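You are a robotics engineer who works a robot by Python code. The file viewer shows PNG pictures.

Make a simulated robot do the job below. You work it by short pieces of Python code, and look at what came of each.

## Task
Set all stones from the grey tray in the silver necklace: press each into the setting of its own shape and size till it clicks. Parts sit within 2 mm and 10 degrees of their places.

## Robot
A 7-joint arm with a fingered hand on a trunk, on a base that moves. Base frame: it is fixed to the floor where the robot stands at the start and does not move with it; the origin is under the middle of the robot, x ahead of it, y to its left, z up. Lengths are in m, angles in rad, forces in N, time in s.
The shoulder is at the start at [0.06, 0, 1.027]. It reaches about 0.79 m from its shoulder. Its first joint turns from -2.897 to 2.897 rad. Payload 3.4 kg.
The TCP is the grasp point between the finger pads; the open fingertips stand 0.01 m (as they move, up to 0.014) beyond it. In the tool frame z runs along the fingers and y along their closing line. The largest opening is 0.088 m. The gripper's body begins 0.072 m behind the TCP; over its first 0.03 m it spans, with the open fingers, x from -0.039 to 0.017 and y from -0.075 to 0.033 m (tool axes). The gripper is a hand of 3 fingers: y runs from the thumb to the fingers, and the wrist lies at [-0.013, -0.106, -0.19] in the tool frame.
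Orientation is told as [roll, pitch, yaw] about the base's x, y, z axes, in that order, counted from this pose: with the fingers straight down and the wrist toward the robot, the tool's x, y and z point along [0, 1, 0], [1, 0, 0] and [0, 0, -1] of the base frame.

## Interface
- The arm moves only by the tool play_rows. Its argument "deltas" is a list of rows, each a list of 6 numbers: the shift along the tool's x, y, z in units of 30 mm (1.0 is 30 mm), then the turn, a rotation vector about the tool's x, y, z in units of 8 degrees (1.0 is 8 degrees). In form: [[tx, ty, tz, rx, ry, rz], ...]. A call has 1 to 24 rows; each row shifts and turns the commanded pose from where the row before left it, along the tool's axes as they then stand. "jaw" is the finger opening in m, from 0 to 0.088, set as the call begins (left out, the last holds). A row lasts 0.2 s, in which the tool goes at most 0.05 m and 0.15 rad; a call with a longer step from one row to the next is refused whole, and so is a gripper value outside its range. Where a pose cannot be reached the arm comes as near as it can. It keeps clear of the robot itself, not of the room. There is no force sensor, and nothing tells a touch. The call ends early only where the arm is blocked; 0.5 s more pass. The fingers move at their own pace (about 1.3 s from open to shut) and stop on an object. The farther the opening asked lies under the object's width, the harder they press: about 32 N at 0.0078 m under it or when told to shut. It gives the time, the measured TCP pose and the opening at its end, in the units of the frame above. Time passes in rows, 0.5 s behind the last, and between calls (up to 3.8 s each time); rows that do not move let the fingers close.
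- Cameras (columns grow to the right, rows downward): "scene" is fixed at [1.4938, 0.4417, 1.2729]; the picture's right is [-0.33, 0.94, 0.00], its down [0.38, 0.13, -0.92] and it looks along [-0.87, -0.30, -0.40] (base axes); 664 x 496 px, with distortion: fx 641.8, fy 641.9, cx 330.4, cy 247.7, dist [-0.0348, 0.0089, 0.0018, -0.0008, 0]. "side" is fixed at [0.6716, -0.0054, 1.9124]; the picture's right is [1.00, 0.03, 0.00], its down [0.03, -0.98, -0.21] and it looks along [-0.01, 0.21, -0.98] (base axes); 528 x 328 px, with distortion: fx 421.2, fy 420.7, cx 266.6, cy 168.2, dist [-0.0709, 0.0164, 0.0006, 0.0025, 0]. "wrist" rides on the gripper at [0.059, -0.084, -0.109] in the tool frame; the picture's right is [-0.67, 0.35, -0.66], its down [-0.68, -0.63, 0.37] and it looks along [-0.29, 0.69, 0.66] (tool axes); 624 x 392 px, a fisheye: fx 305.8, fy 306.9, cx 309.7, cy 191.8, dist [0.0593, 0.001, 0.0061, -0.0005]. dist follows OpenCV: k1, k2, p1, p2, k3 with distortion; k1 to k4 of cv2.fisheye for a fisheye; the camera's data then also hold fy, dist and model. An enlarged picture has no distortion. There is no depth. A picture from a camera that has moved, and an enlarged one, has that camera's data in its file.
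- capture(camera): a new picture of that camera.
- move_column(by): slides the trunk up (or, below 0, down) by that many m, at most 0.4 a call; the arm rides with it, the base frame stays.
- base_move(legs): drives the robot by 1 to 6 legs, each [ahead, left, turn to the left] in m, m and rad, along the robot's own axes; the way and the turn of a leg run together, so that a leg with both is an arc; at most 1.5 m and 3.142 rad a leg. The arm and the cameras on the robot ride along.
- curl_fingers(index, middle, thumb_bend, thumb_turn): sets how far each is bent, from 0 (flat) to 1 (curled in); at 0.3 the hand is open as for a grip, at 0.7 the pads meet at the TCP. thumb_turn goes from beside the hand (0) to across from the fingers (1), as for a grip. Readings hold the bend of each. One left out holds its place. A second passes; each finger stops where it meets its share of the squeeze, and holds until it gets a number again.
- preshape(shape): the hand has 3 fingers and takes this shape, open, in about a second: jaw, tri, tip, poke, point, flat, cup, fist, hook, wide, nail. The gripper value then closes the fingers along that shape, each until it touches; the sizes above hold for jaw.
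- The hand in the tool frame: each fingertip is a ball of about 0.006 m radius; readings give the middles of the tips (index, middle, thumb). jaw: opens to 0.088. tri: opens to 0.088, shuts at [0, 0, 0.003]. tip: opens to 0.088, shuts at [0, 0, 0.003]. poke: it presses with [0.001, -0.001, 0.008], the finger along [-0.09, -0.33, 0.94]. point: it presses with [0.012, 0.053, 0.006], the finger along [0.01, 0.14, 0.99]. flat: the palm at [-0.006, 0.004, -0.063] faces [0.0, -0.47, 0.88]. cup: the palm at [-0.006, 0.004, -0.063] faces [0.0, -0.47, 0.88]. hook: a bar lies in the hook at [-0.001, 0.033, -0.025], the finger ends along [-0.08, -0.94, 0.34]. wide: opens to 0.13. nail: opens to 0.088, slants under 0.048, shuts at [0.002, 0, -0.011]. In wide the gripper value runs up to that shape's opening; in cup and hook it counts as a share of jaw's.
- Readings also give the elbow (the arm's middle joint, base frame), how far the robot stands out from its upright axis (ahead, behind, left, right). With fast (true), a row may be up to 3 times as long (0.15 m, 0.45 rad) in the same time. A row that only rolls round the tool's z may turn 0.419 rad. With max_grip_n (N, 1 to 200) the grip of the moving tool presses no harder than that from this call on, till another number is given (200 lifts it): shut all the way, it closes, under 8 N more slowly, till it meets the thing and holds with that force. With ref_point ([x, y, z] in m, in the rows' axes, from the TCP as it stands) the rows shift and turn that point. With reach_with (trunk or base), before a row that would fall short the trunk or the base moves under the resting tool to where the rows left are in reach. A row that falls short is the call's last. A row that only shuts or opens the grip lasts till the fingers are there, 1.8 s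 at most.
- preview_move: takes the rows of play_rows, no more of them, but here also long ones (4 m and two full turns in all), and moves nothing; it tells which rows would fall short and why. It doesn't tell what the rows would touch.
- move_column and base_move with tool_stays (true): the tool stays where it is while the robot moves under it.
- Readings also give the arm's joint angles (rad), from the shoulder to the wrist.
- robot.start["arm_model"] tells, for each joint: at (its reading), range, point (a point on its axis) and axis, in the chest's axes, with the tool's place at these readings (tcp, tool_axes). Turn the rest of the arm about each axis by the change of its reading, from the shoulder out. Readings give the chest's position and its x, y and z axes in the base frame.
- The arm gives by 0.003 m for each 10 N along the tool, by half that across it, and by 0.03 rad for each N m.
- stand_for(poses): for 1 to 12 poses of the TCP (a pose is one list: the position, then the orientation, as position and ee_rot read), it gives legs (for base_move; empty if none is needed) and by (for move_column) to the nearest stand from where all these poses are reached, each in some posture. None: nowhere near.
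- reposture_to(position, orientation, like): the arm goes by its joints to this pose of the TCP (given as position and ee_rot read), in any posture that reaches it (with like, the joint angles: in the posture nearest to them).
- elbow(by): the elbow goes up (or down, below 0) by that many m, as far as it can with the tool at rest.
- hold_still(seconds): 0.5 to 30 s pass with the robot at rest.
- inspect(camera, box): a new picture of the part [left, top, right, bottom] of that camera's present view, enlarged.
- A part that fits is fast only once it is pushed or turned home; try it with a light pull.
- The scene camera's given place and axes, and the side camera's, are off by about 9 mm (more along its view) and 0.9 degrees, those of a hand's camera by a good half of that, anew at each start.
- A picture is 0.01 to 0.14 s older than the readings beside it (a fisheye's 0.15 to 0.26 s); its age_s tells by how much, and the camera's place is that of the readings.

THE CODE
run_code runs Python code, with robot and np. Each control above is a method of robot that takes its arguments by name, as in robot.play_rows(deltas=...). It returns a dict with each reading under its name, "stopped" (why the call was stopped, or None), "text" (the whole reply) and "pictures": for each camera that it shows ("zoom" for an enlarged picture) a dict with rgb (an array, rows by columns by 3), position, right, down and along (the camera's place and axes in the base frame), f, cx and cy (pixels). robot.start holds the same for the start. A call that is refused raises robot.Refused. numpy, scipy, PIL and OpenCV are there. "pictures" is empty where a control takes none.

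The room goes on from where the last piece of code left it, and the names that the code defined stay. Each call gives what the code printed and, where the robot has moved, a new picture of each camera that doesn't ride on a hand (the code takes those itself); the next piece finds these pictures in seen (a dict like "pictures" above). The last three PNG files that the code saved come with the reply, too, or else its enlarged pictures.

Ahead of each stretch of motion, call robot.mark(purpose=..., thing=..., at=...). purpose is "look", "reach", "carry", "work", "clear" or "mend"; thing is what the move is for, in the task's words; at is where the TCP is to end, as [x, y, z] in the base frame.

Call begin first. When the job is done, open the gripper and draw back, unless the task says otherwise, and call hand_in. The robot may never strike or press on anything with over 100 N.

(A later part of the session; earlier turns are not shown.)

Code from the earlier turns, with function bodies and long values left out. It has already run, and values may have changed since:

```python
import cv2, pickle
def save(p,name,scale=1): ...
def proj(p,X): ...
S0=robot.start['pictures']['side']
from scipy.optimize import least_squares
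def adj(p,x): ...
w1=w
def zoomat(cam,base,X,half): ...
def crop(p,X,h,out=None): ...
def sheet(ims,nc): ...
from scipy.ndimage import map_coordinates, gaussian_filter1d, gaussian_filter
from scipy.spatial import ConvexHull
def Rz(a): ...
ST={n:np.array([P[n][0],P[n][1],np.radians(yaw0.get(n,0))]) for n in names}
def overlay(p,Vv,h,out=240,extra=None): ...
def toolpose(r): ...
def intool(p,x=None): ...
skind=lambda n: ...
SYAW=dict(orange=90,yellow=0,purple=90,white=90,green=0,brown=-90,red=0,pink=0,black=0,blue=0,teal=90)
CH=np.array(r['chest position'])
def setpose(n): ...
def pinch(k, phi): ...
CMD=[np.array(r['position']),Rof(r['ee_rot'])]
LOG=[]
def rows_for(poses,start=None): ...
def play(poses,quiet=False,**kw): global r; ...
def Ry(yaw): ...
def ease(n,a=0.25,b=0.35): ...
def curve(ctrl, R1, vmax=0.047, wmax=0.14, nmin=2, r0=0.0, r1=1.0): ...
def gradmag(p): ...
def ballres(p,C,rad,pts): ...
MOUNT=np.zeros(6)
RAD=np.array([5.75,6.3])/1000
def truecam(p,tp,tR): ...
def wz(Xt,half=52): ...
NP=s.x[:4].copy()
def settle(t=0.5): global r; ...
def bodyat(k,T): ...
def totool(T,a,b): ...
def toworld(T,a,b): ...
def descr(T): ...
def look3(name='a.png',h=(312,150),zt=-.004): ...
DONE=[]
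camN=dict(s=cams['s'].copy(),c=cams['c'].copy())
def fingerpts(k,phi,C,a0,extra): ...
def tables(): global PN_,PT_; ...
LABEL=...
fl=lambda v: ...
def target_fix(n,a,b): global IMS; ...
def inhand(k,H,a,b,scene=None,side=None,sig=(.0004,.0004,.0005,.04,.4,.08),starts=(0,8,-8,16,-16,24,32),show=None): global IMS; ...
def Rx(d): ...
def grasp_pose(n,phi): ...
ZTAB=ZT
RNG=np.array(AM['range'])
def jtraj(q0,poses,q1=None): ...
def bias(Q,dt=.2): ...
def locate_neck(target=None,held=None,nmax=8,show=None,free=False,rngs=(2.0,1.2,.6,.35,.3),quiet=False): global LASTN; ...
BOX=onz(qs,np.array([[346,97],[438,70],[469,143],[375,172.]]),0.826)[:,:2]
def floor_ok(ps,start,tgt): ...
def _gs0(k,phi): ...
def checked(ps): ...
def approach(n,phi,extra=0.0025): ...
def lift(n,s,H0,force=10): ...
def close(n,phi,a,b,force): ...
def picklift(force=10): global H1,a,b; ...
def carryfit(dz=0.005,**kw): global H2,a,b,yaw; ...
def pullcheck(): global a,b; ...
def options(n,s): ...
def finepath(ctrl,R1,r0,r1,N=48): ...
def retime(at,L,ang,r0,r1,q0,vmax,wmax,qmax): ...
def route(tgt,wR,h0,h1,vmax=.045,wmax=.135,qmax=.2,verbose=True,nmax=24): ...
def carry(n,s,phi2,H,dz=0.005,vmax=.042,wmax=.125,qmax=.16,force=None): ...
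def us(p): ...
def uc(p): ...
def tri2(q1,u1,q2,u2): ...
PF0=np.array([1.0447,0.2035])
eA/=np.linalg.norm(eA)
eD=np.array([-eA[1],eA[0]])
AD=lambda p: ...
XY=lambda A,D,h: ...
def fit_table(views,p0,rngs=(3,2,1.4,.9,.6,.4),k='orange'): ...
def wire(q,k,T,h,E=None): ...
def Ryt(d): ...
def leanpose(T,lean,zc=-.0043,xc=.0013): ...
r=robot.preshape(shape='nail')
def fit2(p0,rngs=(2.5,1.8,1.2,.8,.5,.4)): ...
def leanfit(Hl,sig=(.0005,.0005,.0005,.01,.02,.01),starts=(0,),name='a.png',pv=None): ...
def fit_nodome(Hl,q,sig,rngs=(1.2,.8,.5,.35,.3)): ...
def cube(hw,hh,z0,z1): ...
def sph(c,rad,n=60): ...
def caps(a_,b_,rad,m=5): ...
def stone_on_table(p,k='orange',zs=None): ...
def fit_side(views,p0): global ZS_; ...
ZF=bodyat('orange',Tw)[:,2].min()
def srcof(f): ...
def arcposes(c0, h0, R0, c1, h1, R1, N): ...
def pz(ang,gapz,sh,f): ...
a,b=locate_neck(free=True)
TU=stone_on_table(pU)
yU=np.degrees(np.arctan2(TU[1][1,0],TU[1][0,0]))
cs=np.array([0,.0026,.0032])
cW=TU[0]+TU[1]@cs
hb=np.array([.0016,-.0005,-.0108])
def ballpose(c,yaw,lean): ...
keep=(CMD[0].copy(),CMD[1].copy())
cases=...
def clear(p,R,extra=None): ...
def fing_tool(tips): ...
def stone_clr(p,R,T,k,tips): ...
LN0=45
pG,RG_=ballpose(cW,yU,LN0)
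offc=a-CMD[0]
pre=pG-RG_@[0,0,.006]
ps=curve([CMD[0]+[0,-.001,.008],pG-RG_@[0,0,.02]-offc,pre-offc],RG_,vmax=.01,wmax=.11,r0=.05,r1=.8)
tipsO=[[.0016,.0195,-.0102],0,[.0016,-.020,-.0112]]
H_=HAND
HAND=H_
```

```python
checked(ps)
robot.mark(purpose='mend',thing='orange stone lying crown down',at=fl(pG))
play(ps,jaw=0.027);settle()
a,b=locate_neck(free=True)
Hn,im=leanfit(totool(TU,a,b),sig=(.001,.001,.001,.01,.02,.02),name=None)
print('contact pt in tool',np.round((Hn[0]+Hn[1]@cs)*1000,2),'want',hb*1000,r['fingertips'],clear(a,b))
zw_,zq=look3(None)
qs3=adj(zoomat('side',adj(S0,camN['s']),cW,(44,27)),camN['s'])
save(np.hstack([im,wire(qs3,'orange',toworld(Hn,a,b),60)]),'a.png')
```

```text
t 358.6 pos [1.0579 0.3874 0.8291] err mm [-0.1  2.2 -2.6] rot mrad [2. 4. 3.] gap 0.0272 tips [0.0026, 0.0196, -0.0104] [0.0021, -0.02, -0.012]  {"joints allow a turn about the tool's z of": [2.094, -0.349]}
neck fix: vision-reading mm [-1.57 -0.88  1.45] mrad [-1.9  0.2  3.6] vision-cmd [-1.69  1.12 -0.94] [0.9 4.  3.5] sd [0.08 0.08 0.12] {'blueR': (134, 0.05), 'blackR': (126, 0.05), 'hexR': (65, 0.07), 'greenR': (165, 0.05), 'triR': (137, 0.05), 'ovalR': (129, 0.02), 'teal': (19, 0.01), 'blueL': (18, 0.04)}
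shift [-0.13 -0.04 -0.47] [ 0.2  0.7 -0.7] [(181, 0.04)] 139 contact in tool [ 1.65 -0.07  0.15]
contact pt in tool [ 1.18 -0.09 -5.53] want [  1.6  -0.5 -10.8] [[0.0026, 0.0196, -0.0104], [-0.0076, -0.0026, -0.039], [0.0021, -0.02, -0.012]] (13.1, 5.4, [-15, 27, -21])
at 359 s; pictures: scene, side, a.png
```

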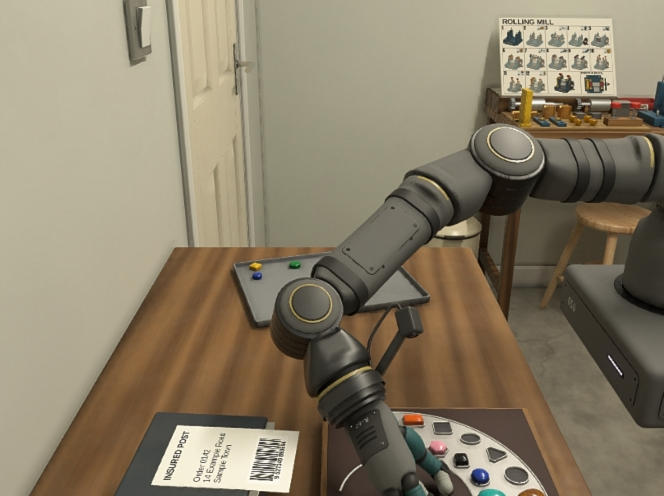

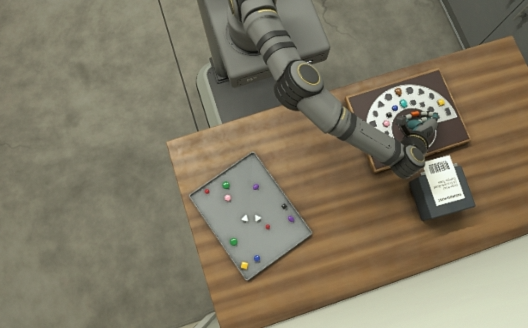

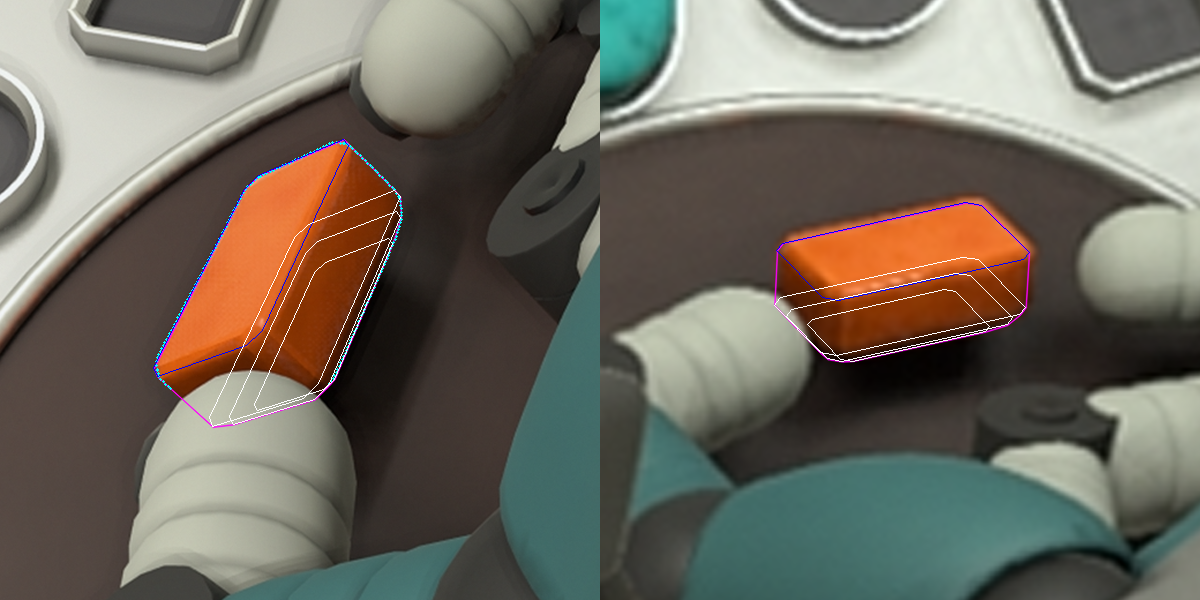

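```python
def balls_tool(q,tips,show=None):
    out=[];dr=[]
    for i,(a0,a1) in((0,(60,215)),(2,(195,320))):
        C=np.array(tips[i],float);C0_=C.copy();rad=RAD[i//2]
        for rng in(1.3,.7,.35):
            v=C-q['position'];v/=np.linalg.norm(v);e1=q['right']-v*(v@q['right']);e1/=np.linalg.norm(e1);e2=np.cross(v,e1)
            an=np.radians(np.linspace(a0,a1,40));d=np.linspace(-rng,rng,41)/1000
            X=C+(np.cos(an)[:,None,None]*e1+np.sin(an)[:,None,None]*e2)*(rad+d)[None,:,None];uv=proj(q,X.reshape(-1,3)).reshape(40,41,2)
            gm=map_coordinates(gradmag(q),[uv[...,1],uv[...,0]],order=1);e=uv[np.arange(40),gm.argmax(1)]
            C=least_squares(lambda C:np.concatenate([ballres(q,C,rad,e)/(rng/4),(C-C0_)/[.002,.0001,.002]]),C,loss='cauchy',x_scale=1e-3).x
        out.append(C);dr.append(e)
    if show:
        X=(out[0]+out[1])/2;im=crop(q,X,300,800);u=proj(q,X)[0]
        for e_ in dr:
            for e in (e_-u+300)*400/300: cv2.circle(im,(int(e[0]),int(e[1])),2,(255,0,255),-1)
        save(im,show)
    return np.array(out)
qT=intool(wz(np.array([0.002,0,-.010])),MOUNT)
Bt=balls_tool(qT,r['fingertips'],'a.png');print(Bt*1000)
```

```text
[[  2.3354  19.6131 -10.6016]
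 [  1.9784 -19.9806 -11.8374]]
at 359 s; pictures: a.png
```

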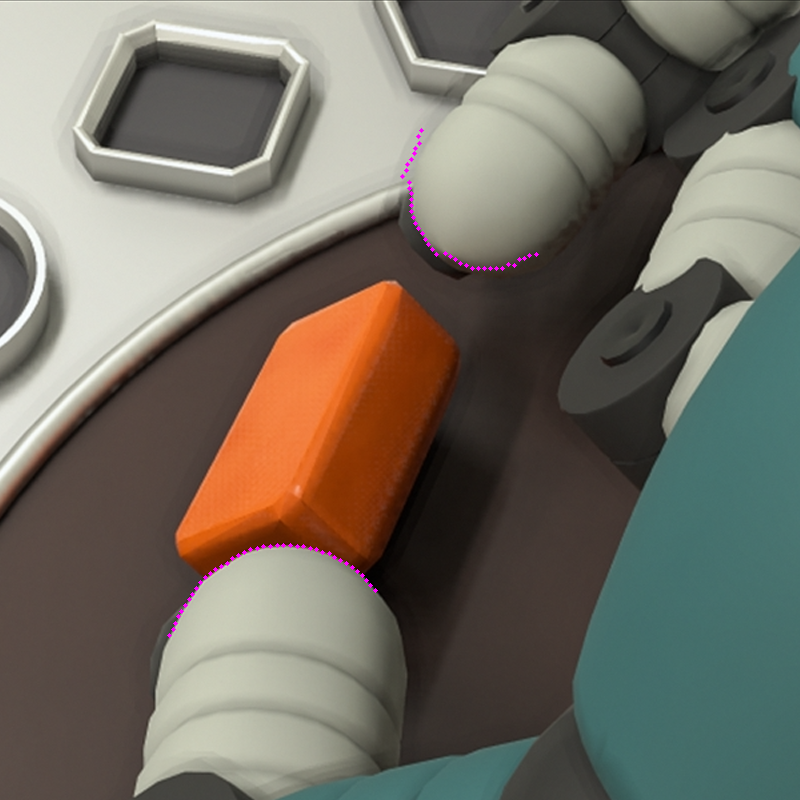

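```python
hb=np.array([.0019,-.0005,-.0112]);cs=np.array([0,.0028,.0031]);TU2=toworld(Hn,a,b)
d=b@(Hn[0]+Hn[1]@cs-hb);print(d*1000,'contact height',((TU2[0]+TU2[1]@cs)[2]-ZF)*1000,clear(a+d,b))
play([(CMD[0]+d*f,CMD[1]) for f in(.45,.85,1)]);settle()
a,b=locate_neck(free=True)
Hn,im=leanfit(totool(TU2,a,b),sig=(.001,.001,.0005,.01,.02,.02),name='a.png')
print('contact pt in tool',np.round((Hn[0]+Hn[1]@cs)*1000,2),'want',hb*1000,r['fingertips'],clear(a,b))
```

```text
[-0.4716  3.4165 -4.3032] contact height 8.560529200515198 (12.6, 1.1, [-15, 27, -21])
t 360.0 pos [1.0574 0.3902 0.8272] err mm [-0.2  1.6 -0.2] rot mrad [ 3.  4. -0.] gap 0.0272 tips [0.0026, 0.0196, -0.0104] [0.0021, -0.02, -0.012]  {"joints allow a turn about the tool's z of": [2.094, -0.349]}
neck fix: vision-reading mm [-1.54 -1.11 -0.76] mrad [-2.5 -0.2  2.5] vision-cmd [-1.8   0.58 -0.94] [0.3 3.6 2.4] sd [0.09 0.09 0.13] {'blueR': (134, 0.08), 'blackR': (126, 0.04), 'hexR': (64, 0.06), 'greenR': (165, 0.06), 'triR': (136, 0.05), 'teal': (28, 0.02), 'blueL': (19, 0.03)}
shift [ 0.06 -0.03 -0.05] [-0.1  0.3  0.6] [(187, 0.02)] 166 contact in tool [ 2.71 -0.25 -5.02]
contact pt in tool [  2.29  -0.28 -10.91] want [  1.9  -0.5 -11.2] [[0.0026, 0.0196, -0.0104], [-0.0076, -0.0026, -0.039], [0.0021, -0.02, -0.012]] (12.4, 1.2, [-15, 27, -21])
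at 360 s; pictures: scene, side, a.png
```

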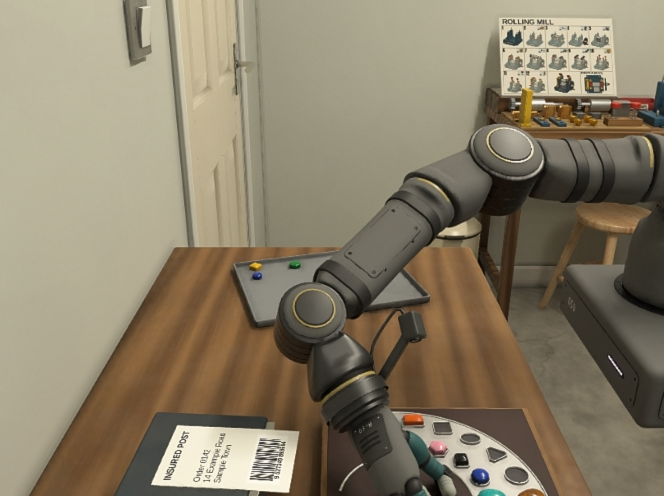

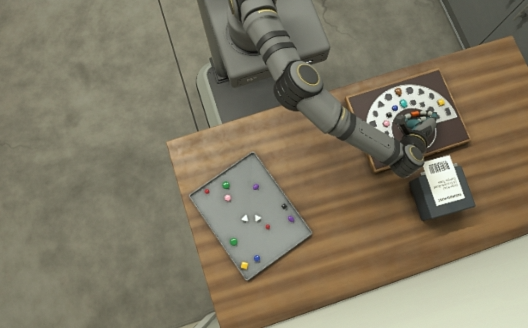

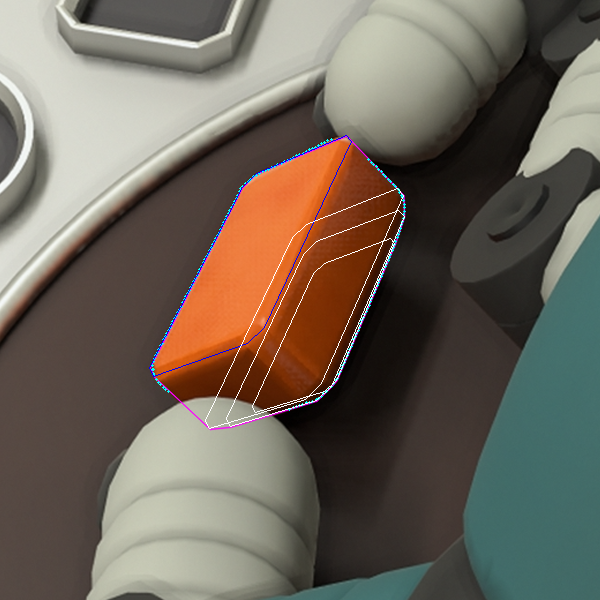

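```python
play([(CMD[0],CMD[1])],jaw=0.0,max_grip_n=5);settle();print(r['finger_gap'],r['fingertips'])
a,b=locate_neck(free=True)
Hn,im=leanfit(Hn,sig=(.001,.001,.0005,.03,.03,.03),name=None)
print('contact pt in tool',np.round((Hn[0]+Hn[1]@cs)*1000,2),Hn[1].round(3))
qT=intool(wz(np.array([0.002,0,-.010])),MOUNT);Bt=balls_tool(qT,r['fingertips'],'b.png');print(Bt*1000,'in stone',np.round((Bt-Hn[0])@Hn[1]*1000,2));save(im,'a.png')
```

```text
t 361.9 pos [1.0573 0.3903 0.8272] err mm [-0.3  1.7 -0.2] rot mrad [ 3.  4. -0.] gap 0.0155 tips [0.0021, 0.0131, -0.0105] [0.0019, -0.0164, -0.0122]  {"joints allow a turn about the tool's z of": [2.094, -0.349]}
0.0156 [[0.0021, 0.0131, -0.0105], [-0.007, -0.0027, -0.0466], [0.0018, -0.016, -0.0108]]
neck fix: vision-reading mm [-1.48 -1.02 -0.79] mrad [-2.   0.8  3.1] vision-cmd [-1.73  0.66 -0.97] [0.7 4.6 3. ] sd [0.08 0.08 0.12] {'blueR': (134, 0.06), 'blackR': (126, 0.05), 'hexR': (75, 0.07), 'greenR': (165, 0.06), 'triR': (135, 0.06), 'ovalR': (128, 0.03), 'teal': (26, 0.02), 'blueL': (19, 0.04)}
shift [ 0.03 -1.02  0.36] [ 0.4 -0.   0.4] [(132, 0.02)] 120 contact in tool [ 2.74 -1.28 -4.66]
contact pt in tool [  2.32  -1.28 -10.55] [[-0.001 -0.036 -0.999]
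 [ 1.     0.001 -0.001]
 [ 0.001 -0.999  0.036]]
[[  2.0434  13.0902 -10.2585]
 [  2.8087 -15.9706 -12.5406]] in stone [[ 14.37   2.53   3.37]
 [-14.7    4.77   2.57]]
at 362 s; pictures: scene, side, b.png, a.png
```

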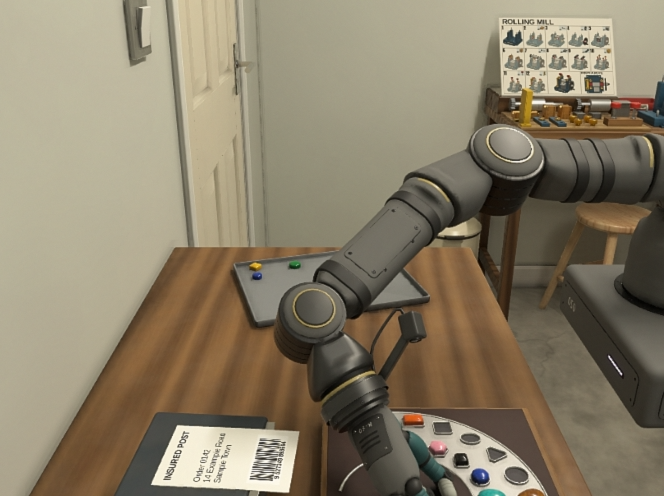

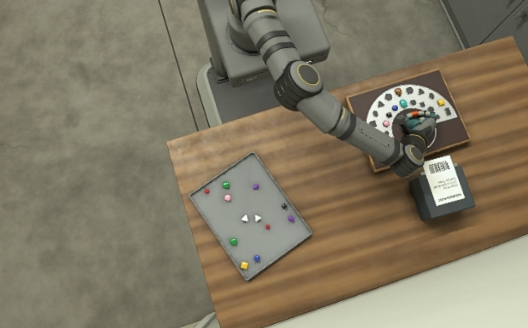

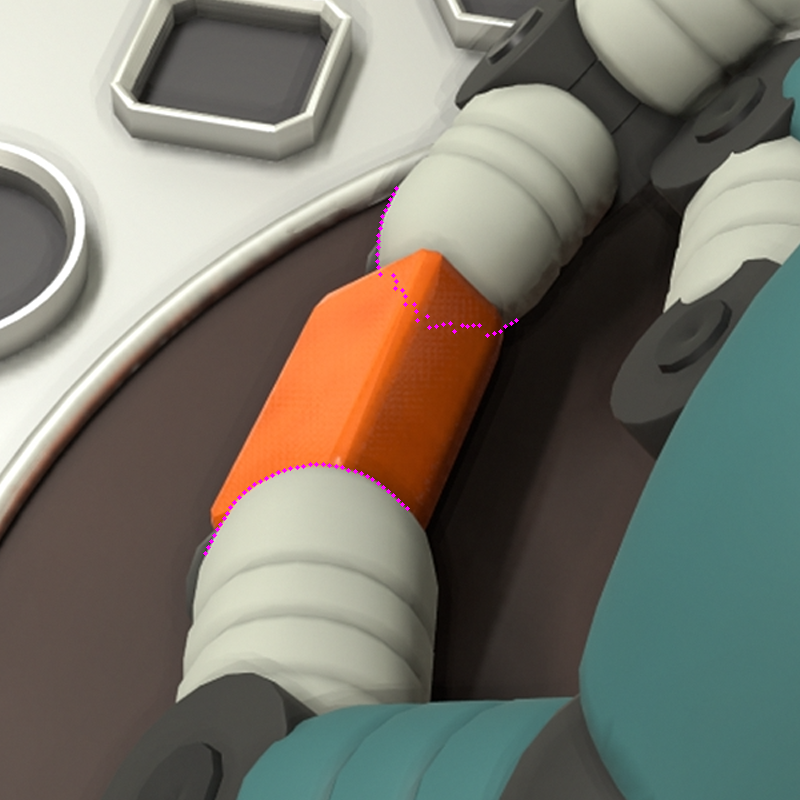

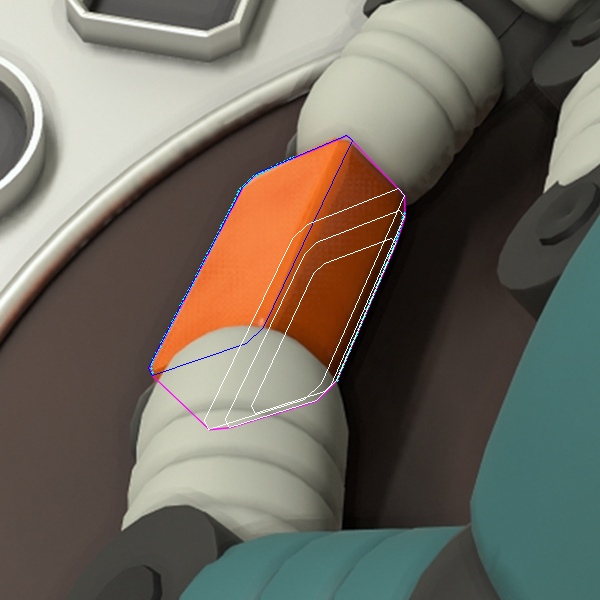

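```python
Hb_=Hn;Vh=np.vstack([bodyat('orange',Hb_)]);S_=fing_tool(r['fingertips']);R0c=CMD[1].copy();dRv=b@R0c.T;c0=a+b@hb;off0=a-CMD[0]
def pz(ang,gapz,sh,off):
    Rc=R0c@Ryt(ang);Rv=dRv@Rc;p=c0+sh-Rv@hb
    low=min((Vh@Rv.T+p)[:,2].min(),((S_[:,:3]@Rv.T+p)[:,2]-S_[:,3]).min());p[2]+=ZF+gapz-low
    return p-off,Rc
print('now low',((Vh@b.T+a)[:,2].min()-ZF)*1000,(((S_[:,:3]@b.T+a)[:,2]-S_[:,3]).min()-ZF)*1000)
off1=np.array([-.0015,.0015,0.]);sh1=np.array([-.004,-.002,0])
ps=[(CMD[0]+[0,0,.0015],CMD[1]),pz(-1,.003,0*sh1,off0)]
for s in ease(13,.2,.25): ps.append(pz(-1-44*s,.003,sh1*s,off0*(1-s)+off1*s))
print([clear(p+off0,R)[:2] for p,R in ps]);Q=jtraj(np.array(r['joint angles']),ps);print(bias(Q).sum(0))
checked(ps)
robot.mark(purpose='mend',thing='turn the orange stone face up',at=fl(ps[-1][0]))
play(ps);settle()
a,b=locate_neck(free=True)
Hn,im=leanfit(Hb_,sig=(.001,.0003,.001,.03,.2,.03),starts=(0,-15,15),name='a.png',pv=hb)
Ts=toworld(Hn,a,b);print('contact pt in tool',np.round((Hn[0]+Hn[1]@cs)*1000,2),'theta',np.degrees(np.arccos(Ts[1][2,2])),'foot',(bodyat('orange',Ts)[:,2].min()-ZF)*1000)
```

```text
now low 0.08265673910534677 0.21962062379987657
[(13.5, 2.7), (16.4, 4.2), (18.5, 4.2), (24.5, 4.5), (33.9, 4.7), (42.1, 4.8), (50.2, 4.9), (58.7, 4.9), (65.8, 4.9), (73.0, 4.9), (80.4, 4.8), (86.9, 4.8), (90.9, 4.6), (93.4, 4.4), (94.4, 4.4)]
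[-0.0076  0.0322  0.0076]
t 366.0 pos [1.054  0.3798 0.827 ] err mm [-1.4  2.2 -1.4] rot mrad [-0.  6. -3.] gap 0.0157 tips [0.0021, 0.0131, -0.0105] [0.0018, -0.016, -0.0108]  {"joints allow a turn about the tool's z of": [3.142, -1.396]}
neck fix: vision-reading mm [-0.37 -1.17  0.67] mrad [-2.4 -0.4  1.8] vision-cmd [-1.68  1.06 -0.58] [-2.9  5.7 -1.3] sd [0.09 0.03 0.11] {'blueR': (126, 0.05), 'blackR': (126, 0.05), 'hexR': (111, 0.06), 'greenR': (167, 0.05), 'triR': (130, 0.03)}
shift [ 0.18  0.07 -0.09] [-0.   0.4 -0.3] [(131, 0.02)] 117 contact in tool [ 2.95 -1.21 -4.75]
contact pt in tool [  2.5   -1.21 -10.64] theta 92.37279876284926 foot 2.4851673088481796
at 367 s; pictures: scene, side, a.png
```

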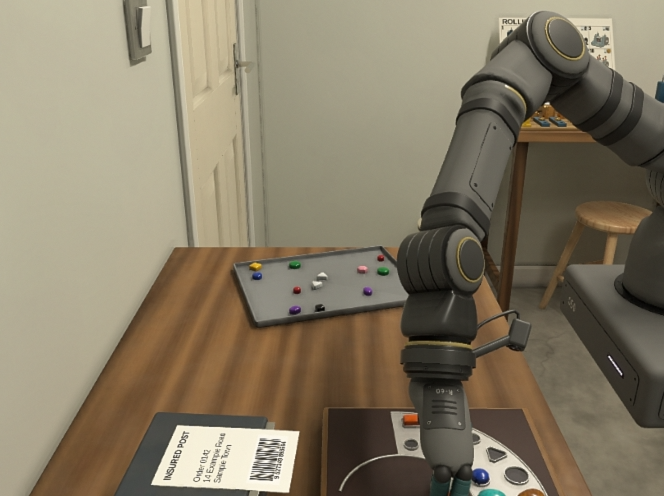

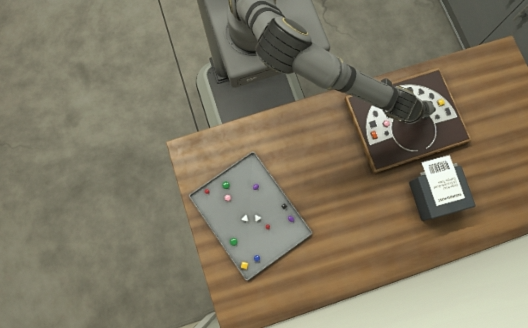

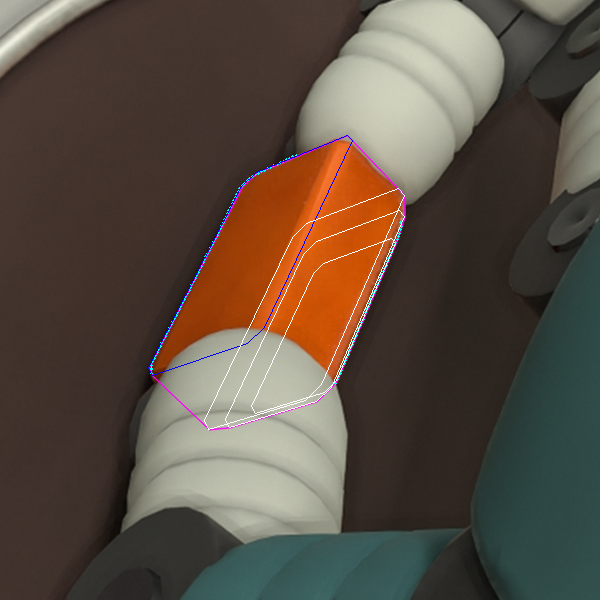

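```python
off1=a-CMD[0];sh2=np.array([-.007,-.007,0]);Vh=bodyat('orange',Hn)
ps=[]
for s in ease(14,.2,.25): ps.append(pz(-45-50*s,.0028,sh1*(1-s)+sh2*s,off1))
ps+=[pz(-95,.0012,sh2,off1),pz(-95,.0002,sh2,off1)]
print([clear(p+off1,R)[:2] for p,R in ps]);Q=jtraj(np.array(r['joint angles']),ps);print(bias(Q).sum(0),np.abs(np.diff(Q,axis=0)).max())
Te=toworld(Hn,ps[-1][0]+off1,dRv@ps[-1][1]);print('theta end',np.degrees(np.arccos(Te[1][2,2])),'foot',(bodyat('orange',Te)[:,2].min()-ZF)*1000)
checked(ps)
robot.mark(purpose='mend',thing='turn the orange stone face up',at=fl(ps[-1][0]))
play(ps);settle()
tp,tR=toolpose(r);a,b=locate_neck(free=True)
Hn,im=leanfit(Hn,sig=(.001,.0003,.001,.03,.2,.03),starts=(0,-15,15),name='a.png',pv=hb)
Ts=toworld(Hn,a,b);print('theta',np.degrees(np.arccos(Ts[1][2,2])),'foot',(bodyat('orange',Ts)[:,2].min()-ZF)*1000)
```

```text
[(96.5, 5.0), (99.7, 5.0), (104.9, 5.3), (110.5, 5.5), (115.9, 5.6), (117.2, 5.6), (118.5, 5.6), (119.6, 5.6), (120.8, 5.5), (122.1, 5.2), (123.4, 4.6), (124.4, 4.7), (124.9, 4.5), (125.1, 4.4), (125.4, 2.8), (125.5, 1.8)]
[0.2717 0.0187 0.2366] 0.20888946490472135
theta end 42.56206426477713 foot 0.19999999999997797
t 370.3 pos [1.055  0.3664 0.8296] err mm [ 0.4  1.  -1.6] rot mrad [-3.  3.  1.] gap 0.0157 tips [0.0021, 0.0131, -0.0105] [0.0018, -0.016, -0.0108]  {"joints allow a turn about the tool's z of": [6.109, -3.491]}
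neck fix: vision-reading mm [-1.65  0.09  0.9 ] mrad [ 0.5 -0.3  2.9] vision-cmd [-1.42  1.34 -0.46] [-1.5  2.3  5.8] sd [0.13 0.05 0.04] {'blueR': (104, 0.05), 'blackR': (102, 0.04), 'hexR': (109, 0.03), 'redR': (65, 0.07), 'greenR': (139, 0.02), 'teal': (83, 0.03), 'blueL': (73, 0.04)}
shift [0.46 0.02 0.43] [ 0.1 -2.1 -0.4] [(134, 0.02)] 103 contact in tool [ 3.17 -1.21 -4.29]
theta 40.32181528983791 foot -0.1995922025391783
at 371 s; pictures: scene, side, a.png
```

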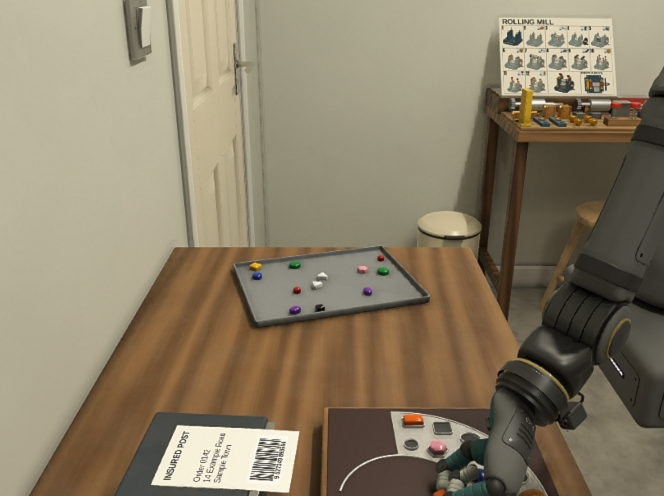

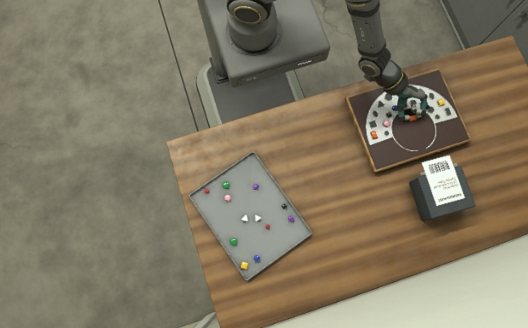

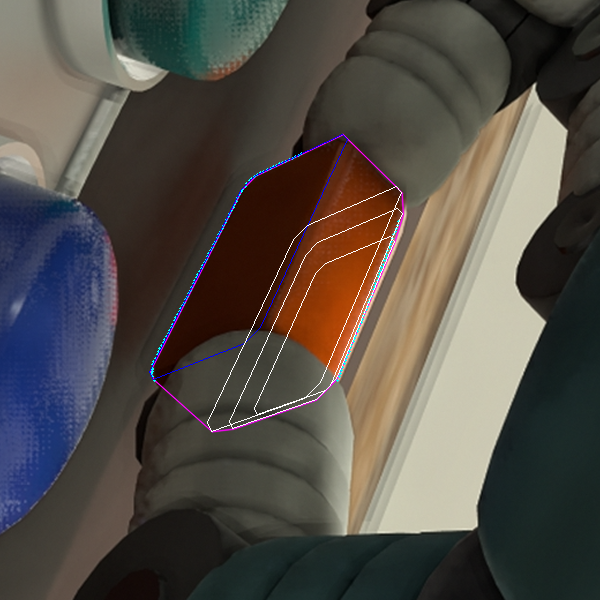

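```python
play([(CMD[0],CMD[1])],jaw=0.0235);settle()
a,b=locate_neck(free=True,quiet=True)
wc=robot.capture(camera='wrist')['pictures']['wrist'];save(wc,'b.png',2)
ims=[]
for s in('drop','teal','blueL','blackL','sqR'):
    X,a0=setpose(s);Xt=(X+[0,0,.002]-a)@b;u=proj(intool(w1,MOUNT),Xt)[0];print(s,u.round())
    if 20<u[0]<600 and 20<u[1]<372:
        ims.append(overlay(truecam(wz(Xt),a,b),bodyat(skind(s),(X-[0,0,.00215],Rz(a0))),310,450))
ims.append(crop(intool(wz(hb+[0,0,.006]),MOUNT),hb+[0,0,.006],300,450))
save(sheet(ims,3),'a.png')
```

```text
t 372.1 pos [1.0548 0.3666 0.8298] err mm [ 0.2  1.2 -1.4] rot mrad [-2.  3.  3.] gap 0.0235 tips [0.0021, 0.0179, -0.0103] [0.0008, -0.0186, -0.0113]  {"joints allow a turn about the tool's z of": [6.109, -3.491]}
drop [299.  82.]
teal [298. 174.]
blueL [264. 247.]
blackL [237. 327.]
sqR [358. 101.]
at 373 s; pictures: scene, side, b.png, a.png
```

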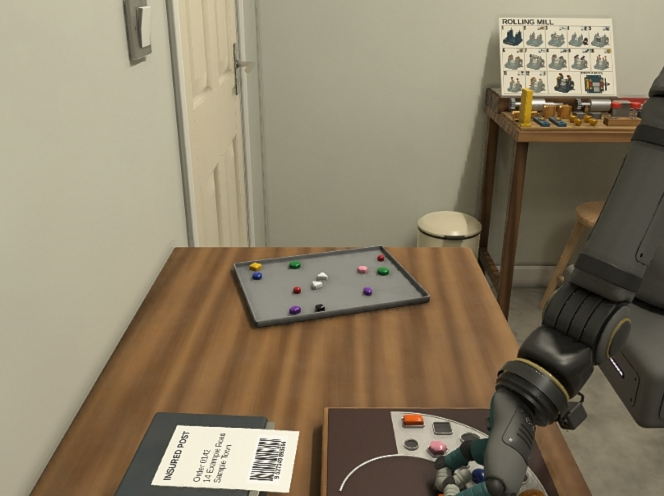

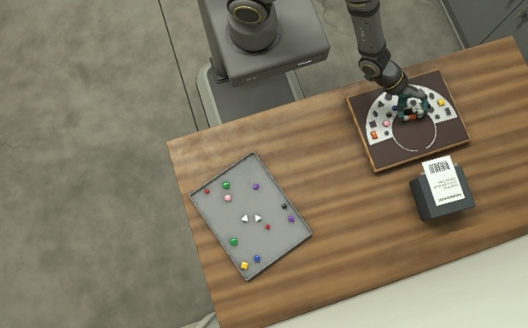

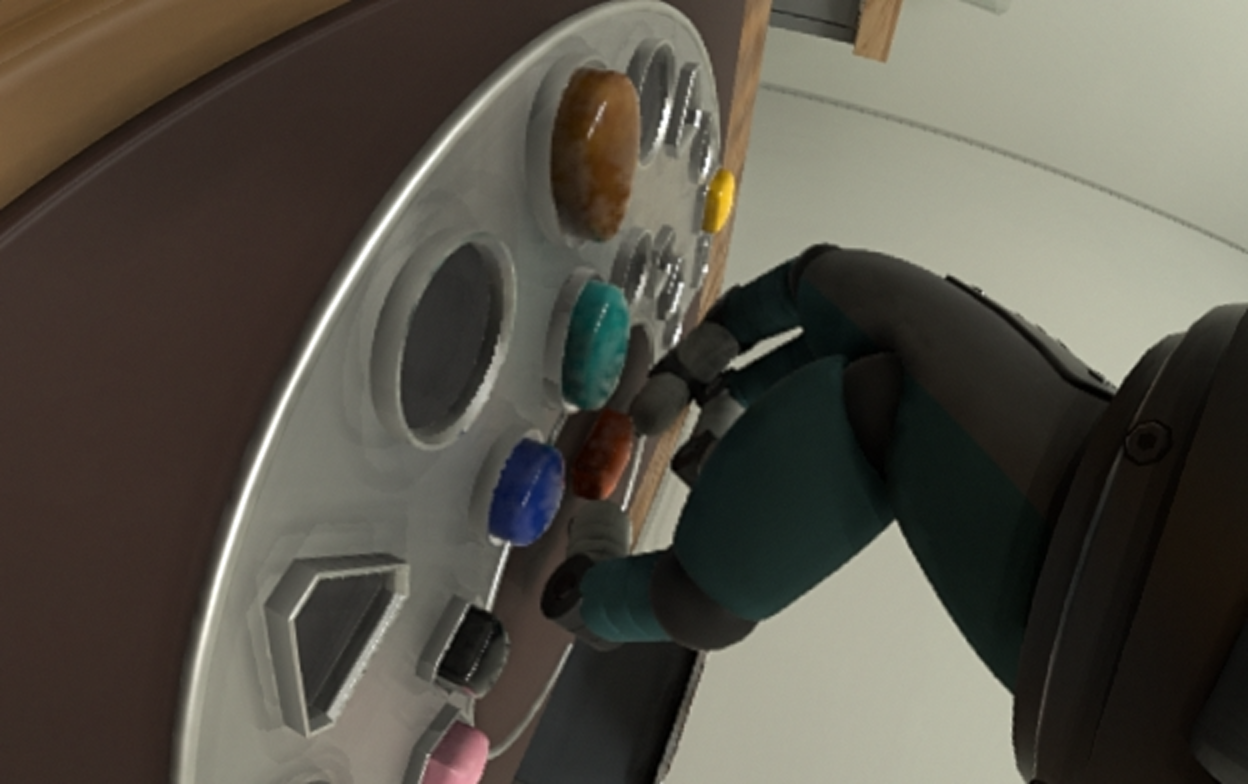

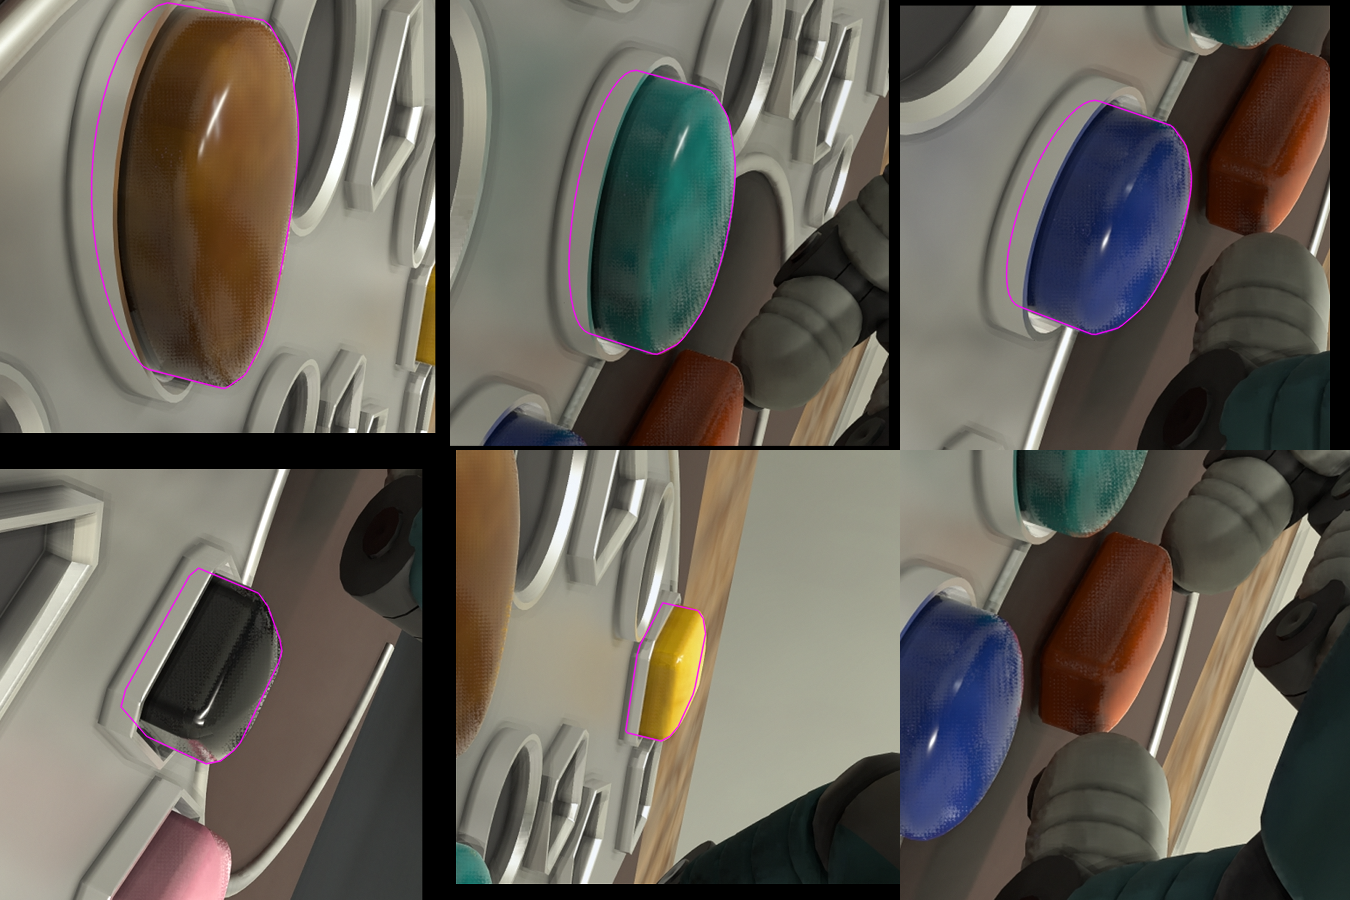

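```python
qO=truecam(wz(hb+[0,0,.006]),a,b);cc_=a+b@hb
qs2=adj(zoomat('side',adj(S0,camN['s']),cc_,(44,27)),camN['s'])
res_=[]
for dd in(-2,1,4):
    p,sc,E=fit_table([qO,qs2],[AD(cc_)[0],AD(cc_)[1]+dd,-2.3,0,0]);res_.append((sc,p,E));print(np.round(p,1),round(sc))
sc,pU,E=max(res_,key=lambda t:t[0]);TU=stone_on_table([pU[0],pU[1],pU[2],0,0]);print(descr(TU))
save(np.hstack([wire(qO,'orange',TU,240,E[:1]),wire(qs2,'orange',TU,50)]),'a.png')
options('orange2','rectR');print(setpose('rectR'),SYAW)
```

```text
[ 53.6 165.9  -3.3   0.   -0.3] 152
[ 53.6 165.8  -3.3   0.9   0. ] 158
[ 53.7 165.8  -3.2   0.   -0.3] 155
base mm [1049.32  377.73  827.14] tilt(x,y) deg [0. 0.] yaw 76.9
orange2 0 42.0 0.516 42.45 {}
orange2 270 -48.0 0.454 53.01 {'red2': 3.5}
rectR 180 0.0 0.502 {'sqR': -1.0}
rectR 270 90.0 0.51 {}
(array([1.1508, 0.398 , 0.8293]), np.float64(1.9233966577498571)) {'orange': 90, 'yellow': 0, 'purple': 90, 'white': 90, 'green': 0, 'brown': -90, 'red': 0, 'pink': 0, 'black': 0, 'blue': 0, 'teal': 90}
at 373 s; pictures: a.png
```

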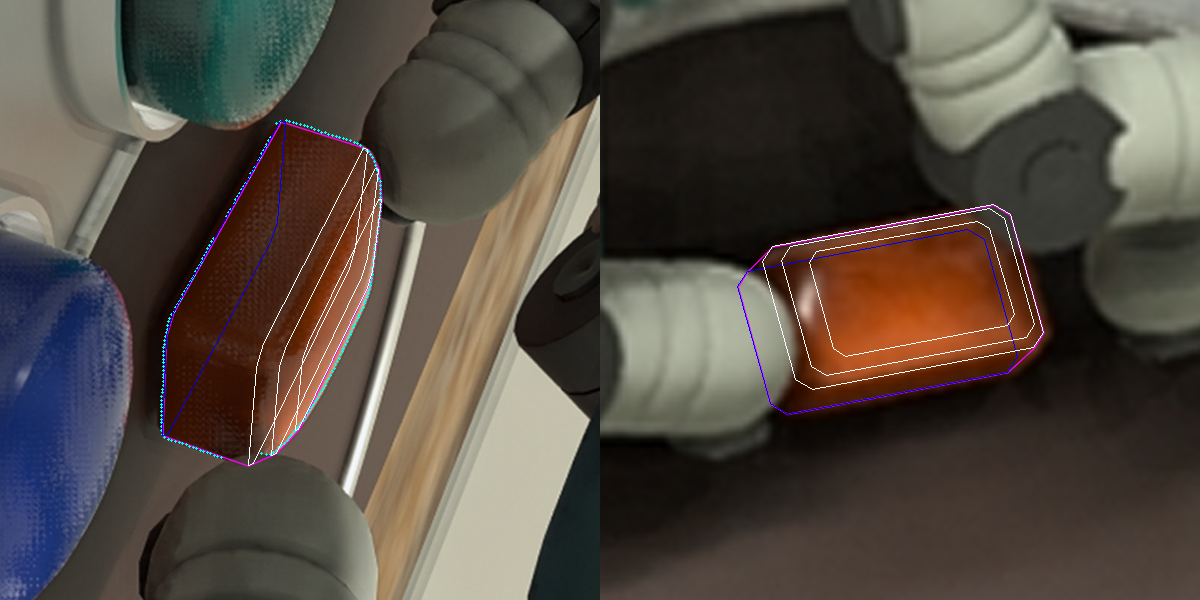

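```python
def settled(s): X,a0=setpose(s);return (X-[0,0,.00215],Rz(a0))
def tipsfor(wd,extra=0.): g_=wd-.0047+extra;return [[.002,g_/2+.0056,-.0102],0,[.0018,-g_/2-.0080,-.0114]]
X,a0=setpose('rectR')
for ph2 in(180,270):
    for tl in(0,1.5,3):
        wR=Ry(np.degrees(a0)+ph2)@Rx(tl);p=X-[0,0,.00215]-wR@np.array([0,-.0011,-.0016])
        print(ph2,tl,[stone_clr(p-[0,0,dz],wR,settled('sqR'),'yellow',tipsfor(pinch('orange',ph2)[1])) for dz in(0,.0005)],clear(p,wR)[0])
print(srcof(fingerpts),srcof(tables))
```

```text
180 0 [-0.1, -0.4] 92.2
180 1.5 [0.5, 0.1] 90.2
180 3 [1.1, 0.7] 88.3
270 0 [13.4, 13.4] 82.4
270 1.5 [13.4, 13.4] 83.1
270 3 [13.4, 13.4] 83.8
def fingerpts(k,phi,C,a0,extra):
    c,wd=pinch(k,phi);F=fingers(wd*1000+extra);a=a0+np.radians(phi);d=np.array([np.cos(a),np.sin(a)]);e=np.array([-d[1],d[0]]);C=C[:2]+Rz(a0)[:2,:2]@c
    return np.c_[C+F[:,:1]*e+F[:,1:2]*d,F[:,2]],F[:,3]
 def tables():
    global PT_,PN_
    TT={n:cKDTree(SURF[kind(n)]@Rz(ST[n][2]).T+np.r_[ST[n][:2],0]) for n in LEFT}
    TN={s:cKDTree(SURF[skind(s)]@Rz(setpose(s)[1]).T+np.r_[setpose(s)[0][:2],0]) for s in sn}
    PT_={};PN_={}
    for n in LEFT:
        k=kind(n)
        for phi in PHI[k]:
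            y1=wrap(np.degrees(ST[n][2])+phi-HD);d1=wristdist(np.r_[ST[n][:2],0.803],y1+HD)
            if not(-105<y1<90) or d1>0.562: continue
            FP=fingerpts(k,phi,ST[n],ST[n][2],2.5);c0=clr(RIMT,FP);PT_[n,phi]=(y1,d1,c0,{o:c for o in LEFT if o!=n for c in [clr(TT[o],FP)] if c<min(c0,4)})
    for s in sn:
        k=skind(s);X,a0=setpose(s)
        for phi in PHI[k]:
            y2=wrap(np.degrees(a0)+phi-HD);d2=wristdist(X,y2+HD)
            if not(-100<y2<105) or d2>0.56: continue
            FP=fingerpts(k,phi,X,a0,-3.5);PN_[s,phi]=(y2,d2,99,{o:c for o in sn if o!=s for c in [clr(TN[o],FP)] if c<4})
at 373 s; pictures: none, as the robot has not moved
```

```python
n,s_,k='orange2','rectR','orange';phi,phi2=270,270;TILT=0;GOV=(.0014,-.0016,.0014)
ST[n]=np.r_[TU[0][:2],np.arctan2(TU[1][1,0],TU[1][0,0])];ZT=ZF
want,wR,wd=grasp_pose(n,phi);off=np.array([-.0014,.001,0.]);tgt=want+[0,0,.0085]-off
print(np.degrees(ST[n][2])+phi,want,wd)
ps=curve([CMD[0]+[0,0,.016],tgt+[0,0,.012],tgt],wR,vmax=.02,wmax=.135,r0=.12,r1=.97)
print(len(ps))
tipsO=[[.0021,.0179,-.0103],0,[.0018,-.0186,-.0113]]
print([(clear(p+off,R)[:2],stone_clr(p+off,R,TU,'orange',tipsO)) for p,R in ps])
Q=jtraj(np.array(r['joint angles']),ps);print(Q[-1].round(2),np.abs(np.diff(Q,axis=0)).max())
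print('at grasp',[stone_clr(want,wR,settled(s),skind(s),tipsfor(wd,.009)) for s in('teal','blueL')],clear(want,wR))
print(robot.preview_move(deltas=rows_for(ps))['text'][:300])
```

```text
283.1306472576913 [1.048  0.377  0.8255] 0.011673433925826147
22
[((125.2, 2.7), 2.4), ((125.2, 3.2), 2.8), ((125.1, 4.0), 3.3), ((125.0, 5.2), 4.1), ((122.8, 6.4), 3.8), ((119.0, 7.8), 3.8), ((115.6, 7.7), 4.0), ((112.5, 9.0), 4.1), ((109.8, 8.2), 4.8), ((106.9, 9.4), 5.9), ((102.3, 8.0), 7.2), ((98.1, 6.5), 8.8), ((94.2, 6.7), 9.8), ((90.6, 6.6), 10.4), ((87.1, 6.4), 10.5), ((84.3, 6.4), 10.7), ((82.3, 6.5), 10.8), ((80.9, 6.6), 10.7), ((80.1, 7.7), 10.5), ((79.8, 7.5), 10.3), ((79.9, 7.2), 10.2), ((79.9, 7.0), 10.1)]
[-1.11  0.62 -0.23  1.75  2.33 -0.61 -1.43] 0.22137010373475285
at grasp [3.5, 24.8] (81.1, -1.5, [0, -39, -8])
every row is in reach
fingertips at the last pose, as now bent (base frame): [[1.055, 0.36, 0.843], [1.042, 0.38, 0.873], [1.046, 0.396, 0.844]]
at 373 s; pictures: scene, side
```

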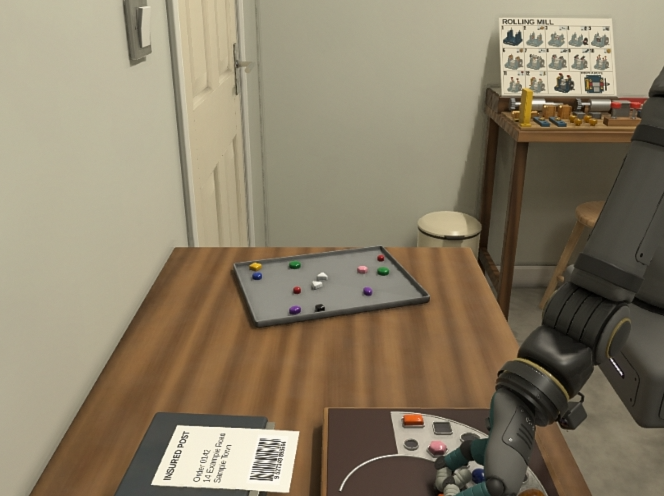

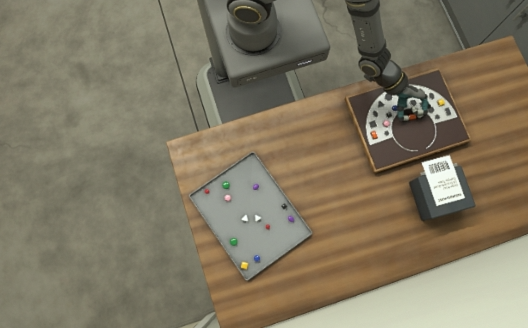

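```python
print(r['joint angles'],RNG.T)
for i in(58,65,70,91,98,105,106,121): print(i,np.round(np.degrees(LOG[i][2]['ee_rot'])),LOG[i][2]['joint angles'])
def orientpath(N,l0,l1,y0,y1,fl_,fy):
    out=[]
    C=np.array([CMD[0],CMD[0]+[0,0,.018],tgt+[0,0,.012],tgt])
    for s in ease(N,.15,.22):
        sm=lambda a_,b_:(lambda t:t*t*(3-2*t)*.5+t*.5)(np.clip((s-a_)/(b_-a_),0,1))
        p=(1-s)**3*C[0]+3*s*(1-s)**2*C[1]+3*s*s*(1-s)*C[2]+s**3*C[3]
        out.append((p,Ry(y0+(y1-y0)*sm(*fy))@Ryt(l0+(l1-l0)*sm(*fl_))))
    return out
for fl_,fy in(((0,.5),(.3,1)),((0,.45),(.4,1)),((0,.6),(.2,1))):
    ps=orientpath(22,-50,0,14,-76.9,fl_,fy);Q=jtraj(np.array(r['joint angles']),ps)
    print(fl_,fy,Q[-1].round(2),np.abs(np.diff(Q,axis=0)).max().round(2),max(np.linalg.norm(x[3:]) for x in rows_for(ps))*8,min(clear(p+off,R)[1] for p,R in ps),min(stone_clr(p+off,R,TU,'orange',tipsO) for p,R in ps))
```

```text
[-1.08, 0.579, -0.264, 2.142, 0.154, -0.576, -1.016] [[-2.8623 -1.4661 -2.5656  0.0349 -2.8623 -2.0071 -3.002 ]
 [ 2.8623  2.0595  2.5656  2.5656  2.8623  2.0071  3.002 ]]
58 [ -0.  -0. -71.] [-1.929, 0.99, -1.265, 2.075, 1.033, 0.421, 0.159]
65 [ -0.   0. -71.] [-1.861, 0.836, -1.056, 1.95, 0.346, 0.386, 0.822]
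70 [ 0.  3. 20.] [-0.351, 0.572, 0.311, 1.84, 0.717, 0.508, -1.571]
91 [ 0.  0. 23.] [-0.01, 0.606, 0.728, 1.984, 0.466, 0.367, -1.45]
98 [  0.   0. -69.] [-1.703, 1.124, -1.052, 1.426, 0.522, 0.656, 0.812]
105 [ -0.   1. -71.] [-1.546, 1.159, -0.983, 1.227, 0.445, 0.744, 0.873]
106 [ -0.   0. -73.] [-1.602, 0.991, -1.077, 1.438, 0.44, 0.716, 0.757]
121 [ -8.   0. -21.] [-0.752, 0.552, -0.035, 1.871, -0.169, 0.065, -0.01]
(0, 0.5) (0.3, 1) [-1.53  0.77 -0.76  1.75 -0.16  0.48  1.27] 0.33 8.8879751151546 3.1 2.7
(0, 0.45) (0.4, 1) [-1.48  0.74 -0.7   1.75 -0.27  0.49  1.35] 0.39 10.355836862153504 3.1 2.7
(0, 0.6) (0.2, 1) [-1.7   0.93 -1.02  1.75  0.35  0.5   0.89] 0.24 8.602532596602268 3.1 2.7
at 373 s; pictures: none, as the robot has not moved
```

```python
ps=orientpath(23,-50,0,14,-76.9,(0,.6),(.2,1));checked(ps)
robot.mark(purpose='reach',thing=LABEL[k],at=fl(want))
play(ps,jaw=float(wd+.0045));settle();print(r['joint angles'])
a,b=locate_neck(free=True)
st,sc,Hx=target_fix(n,a,b);save(IMS[0],'a.png');print('to go',np.round(b.T@(want-a)*1000,2))
```

```text
t 377.7 pos [1.0497 0.3778 0.8328] err mm [ 0.3  1.8 -1.2] rot mrad [-1.  5.  2.] gap 0.0164 tips [0.0024, 0.0149, -0.01] [0.0009, -0.0151, -0.0105]  {"joints allow a turn about the tool's z of": [1.571, -3.142]}
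[-1.707, 0.93, -1.021, 1.756, 0.349, 0.496, 0.887]
neck fix: vision-reading mm [-1.28 -0.35  1.21] mrad [-1.1 -0.9  0.7] vision-cmd [-0.92  1.53 -0.13] [-2.2  4.   2.9] sd [0.03 0.04 0.05] {'blueR': (136, 0.04), 'blackR': (126, 0.08), 'hexR': (137, 0.06), 'redR': (104, 0.04), 'triR': (154, 0.05), 'teal': (13, 0.03), 'blueL': (37, 0.02)}
target orange2 shift mm/deg [ 0.5  -0.06 -2.52] [(158, 0.11)] 67
to go [-0.55  0.39  8.37]
at 378 s; pictures: scene, side, a.png
```

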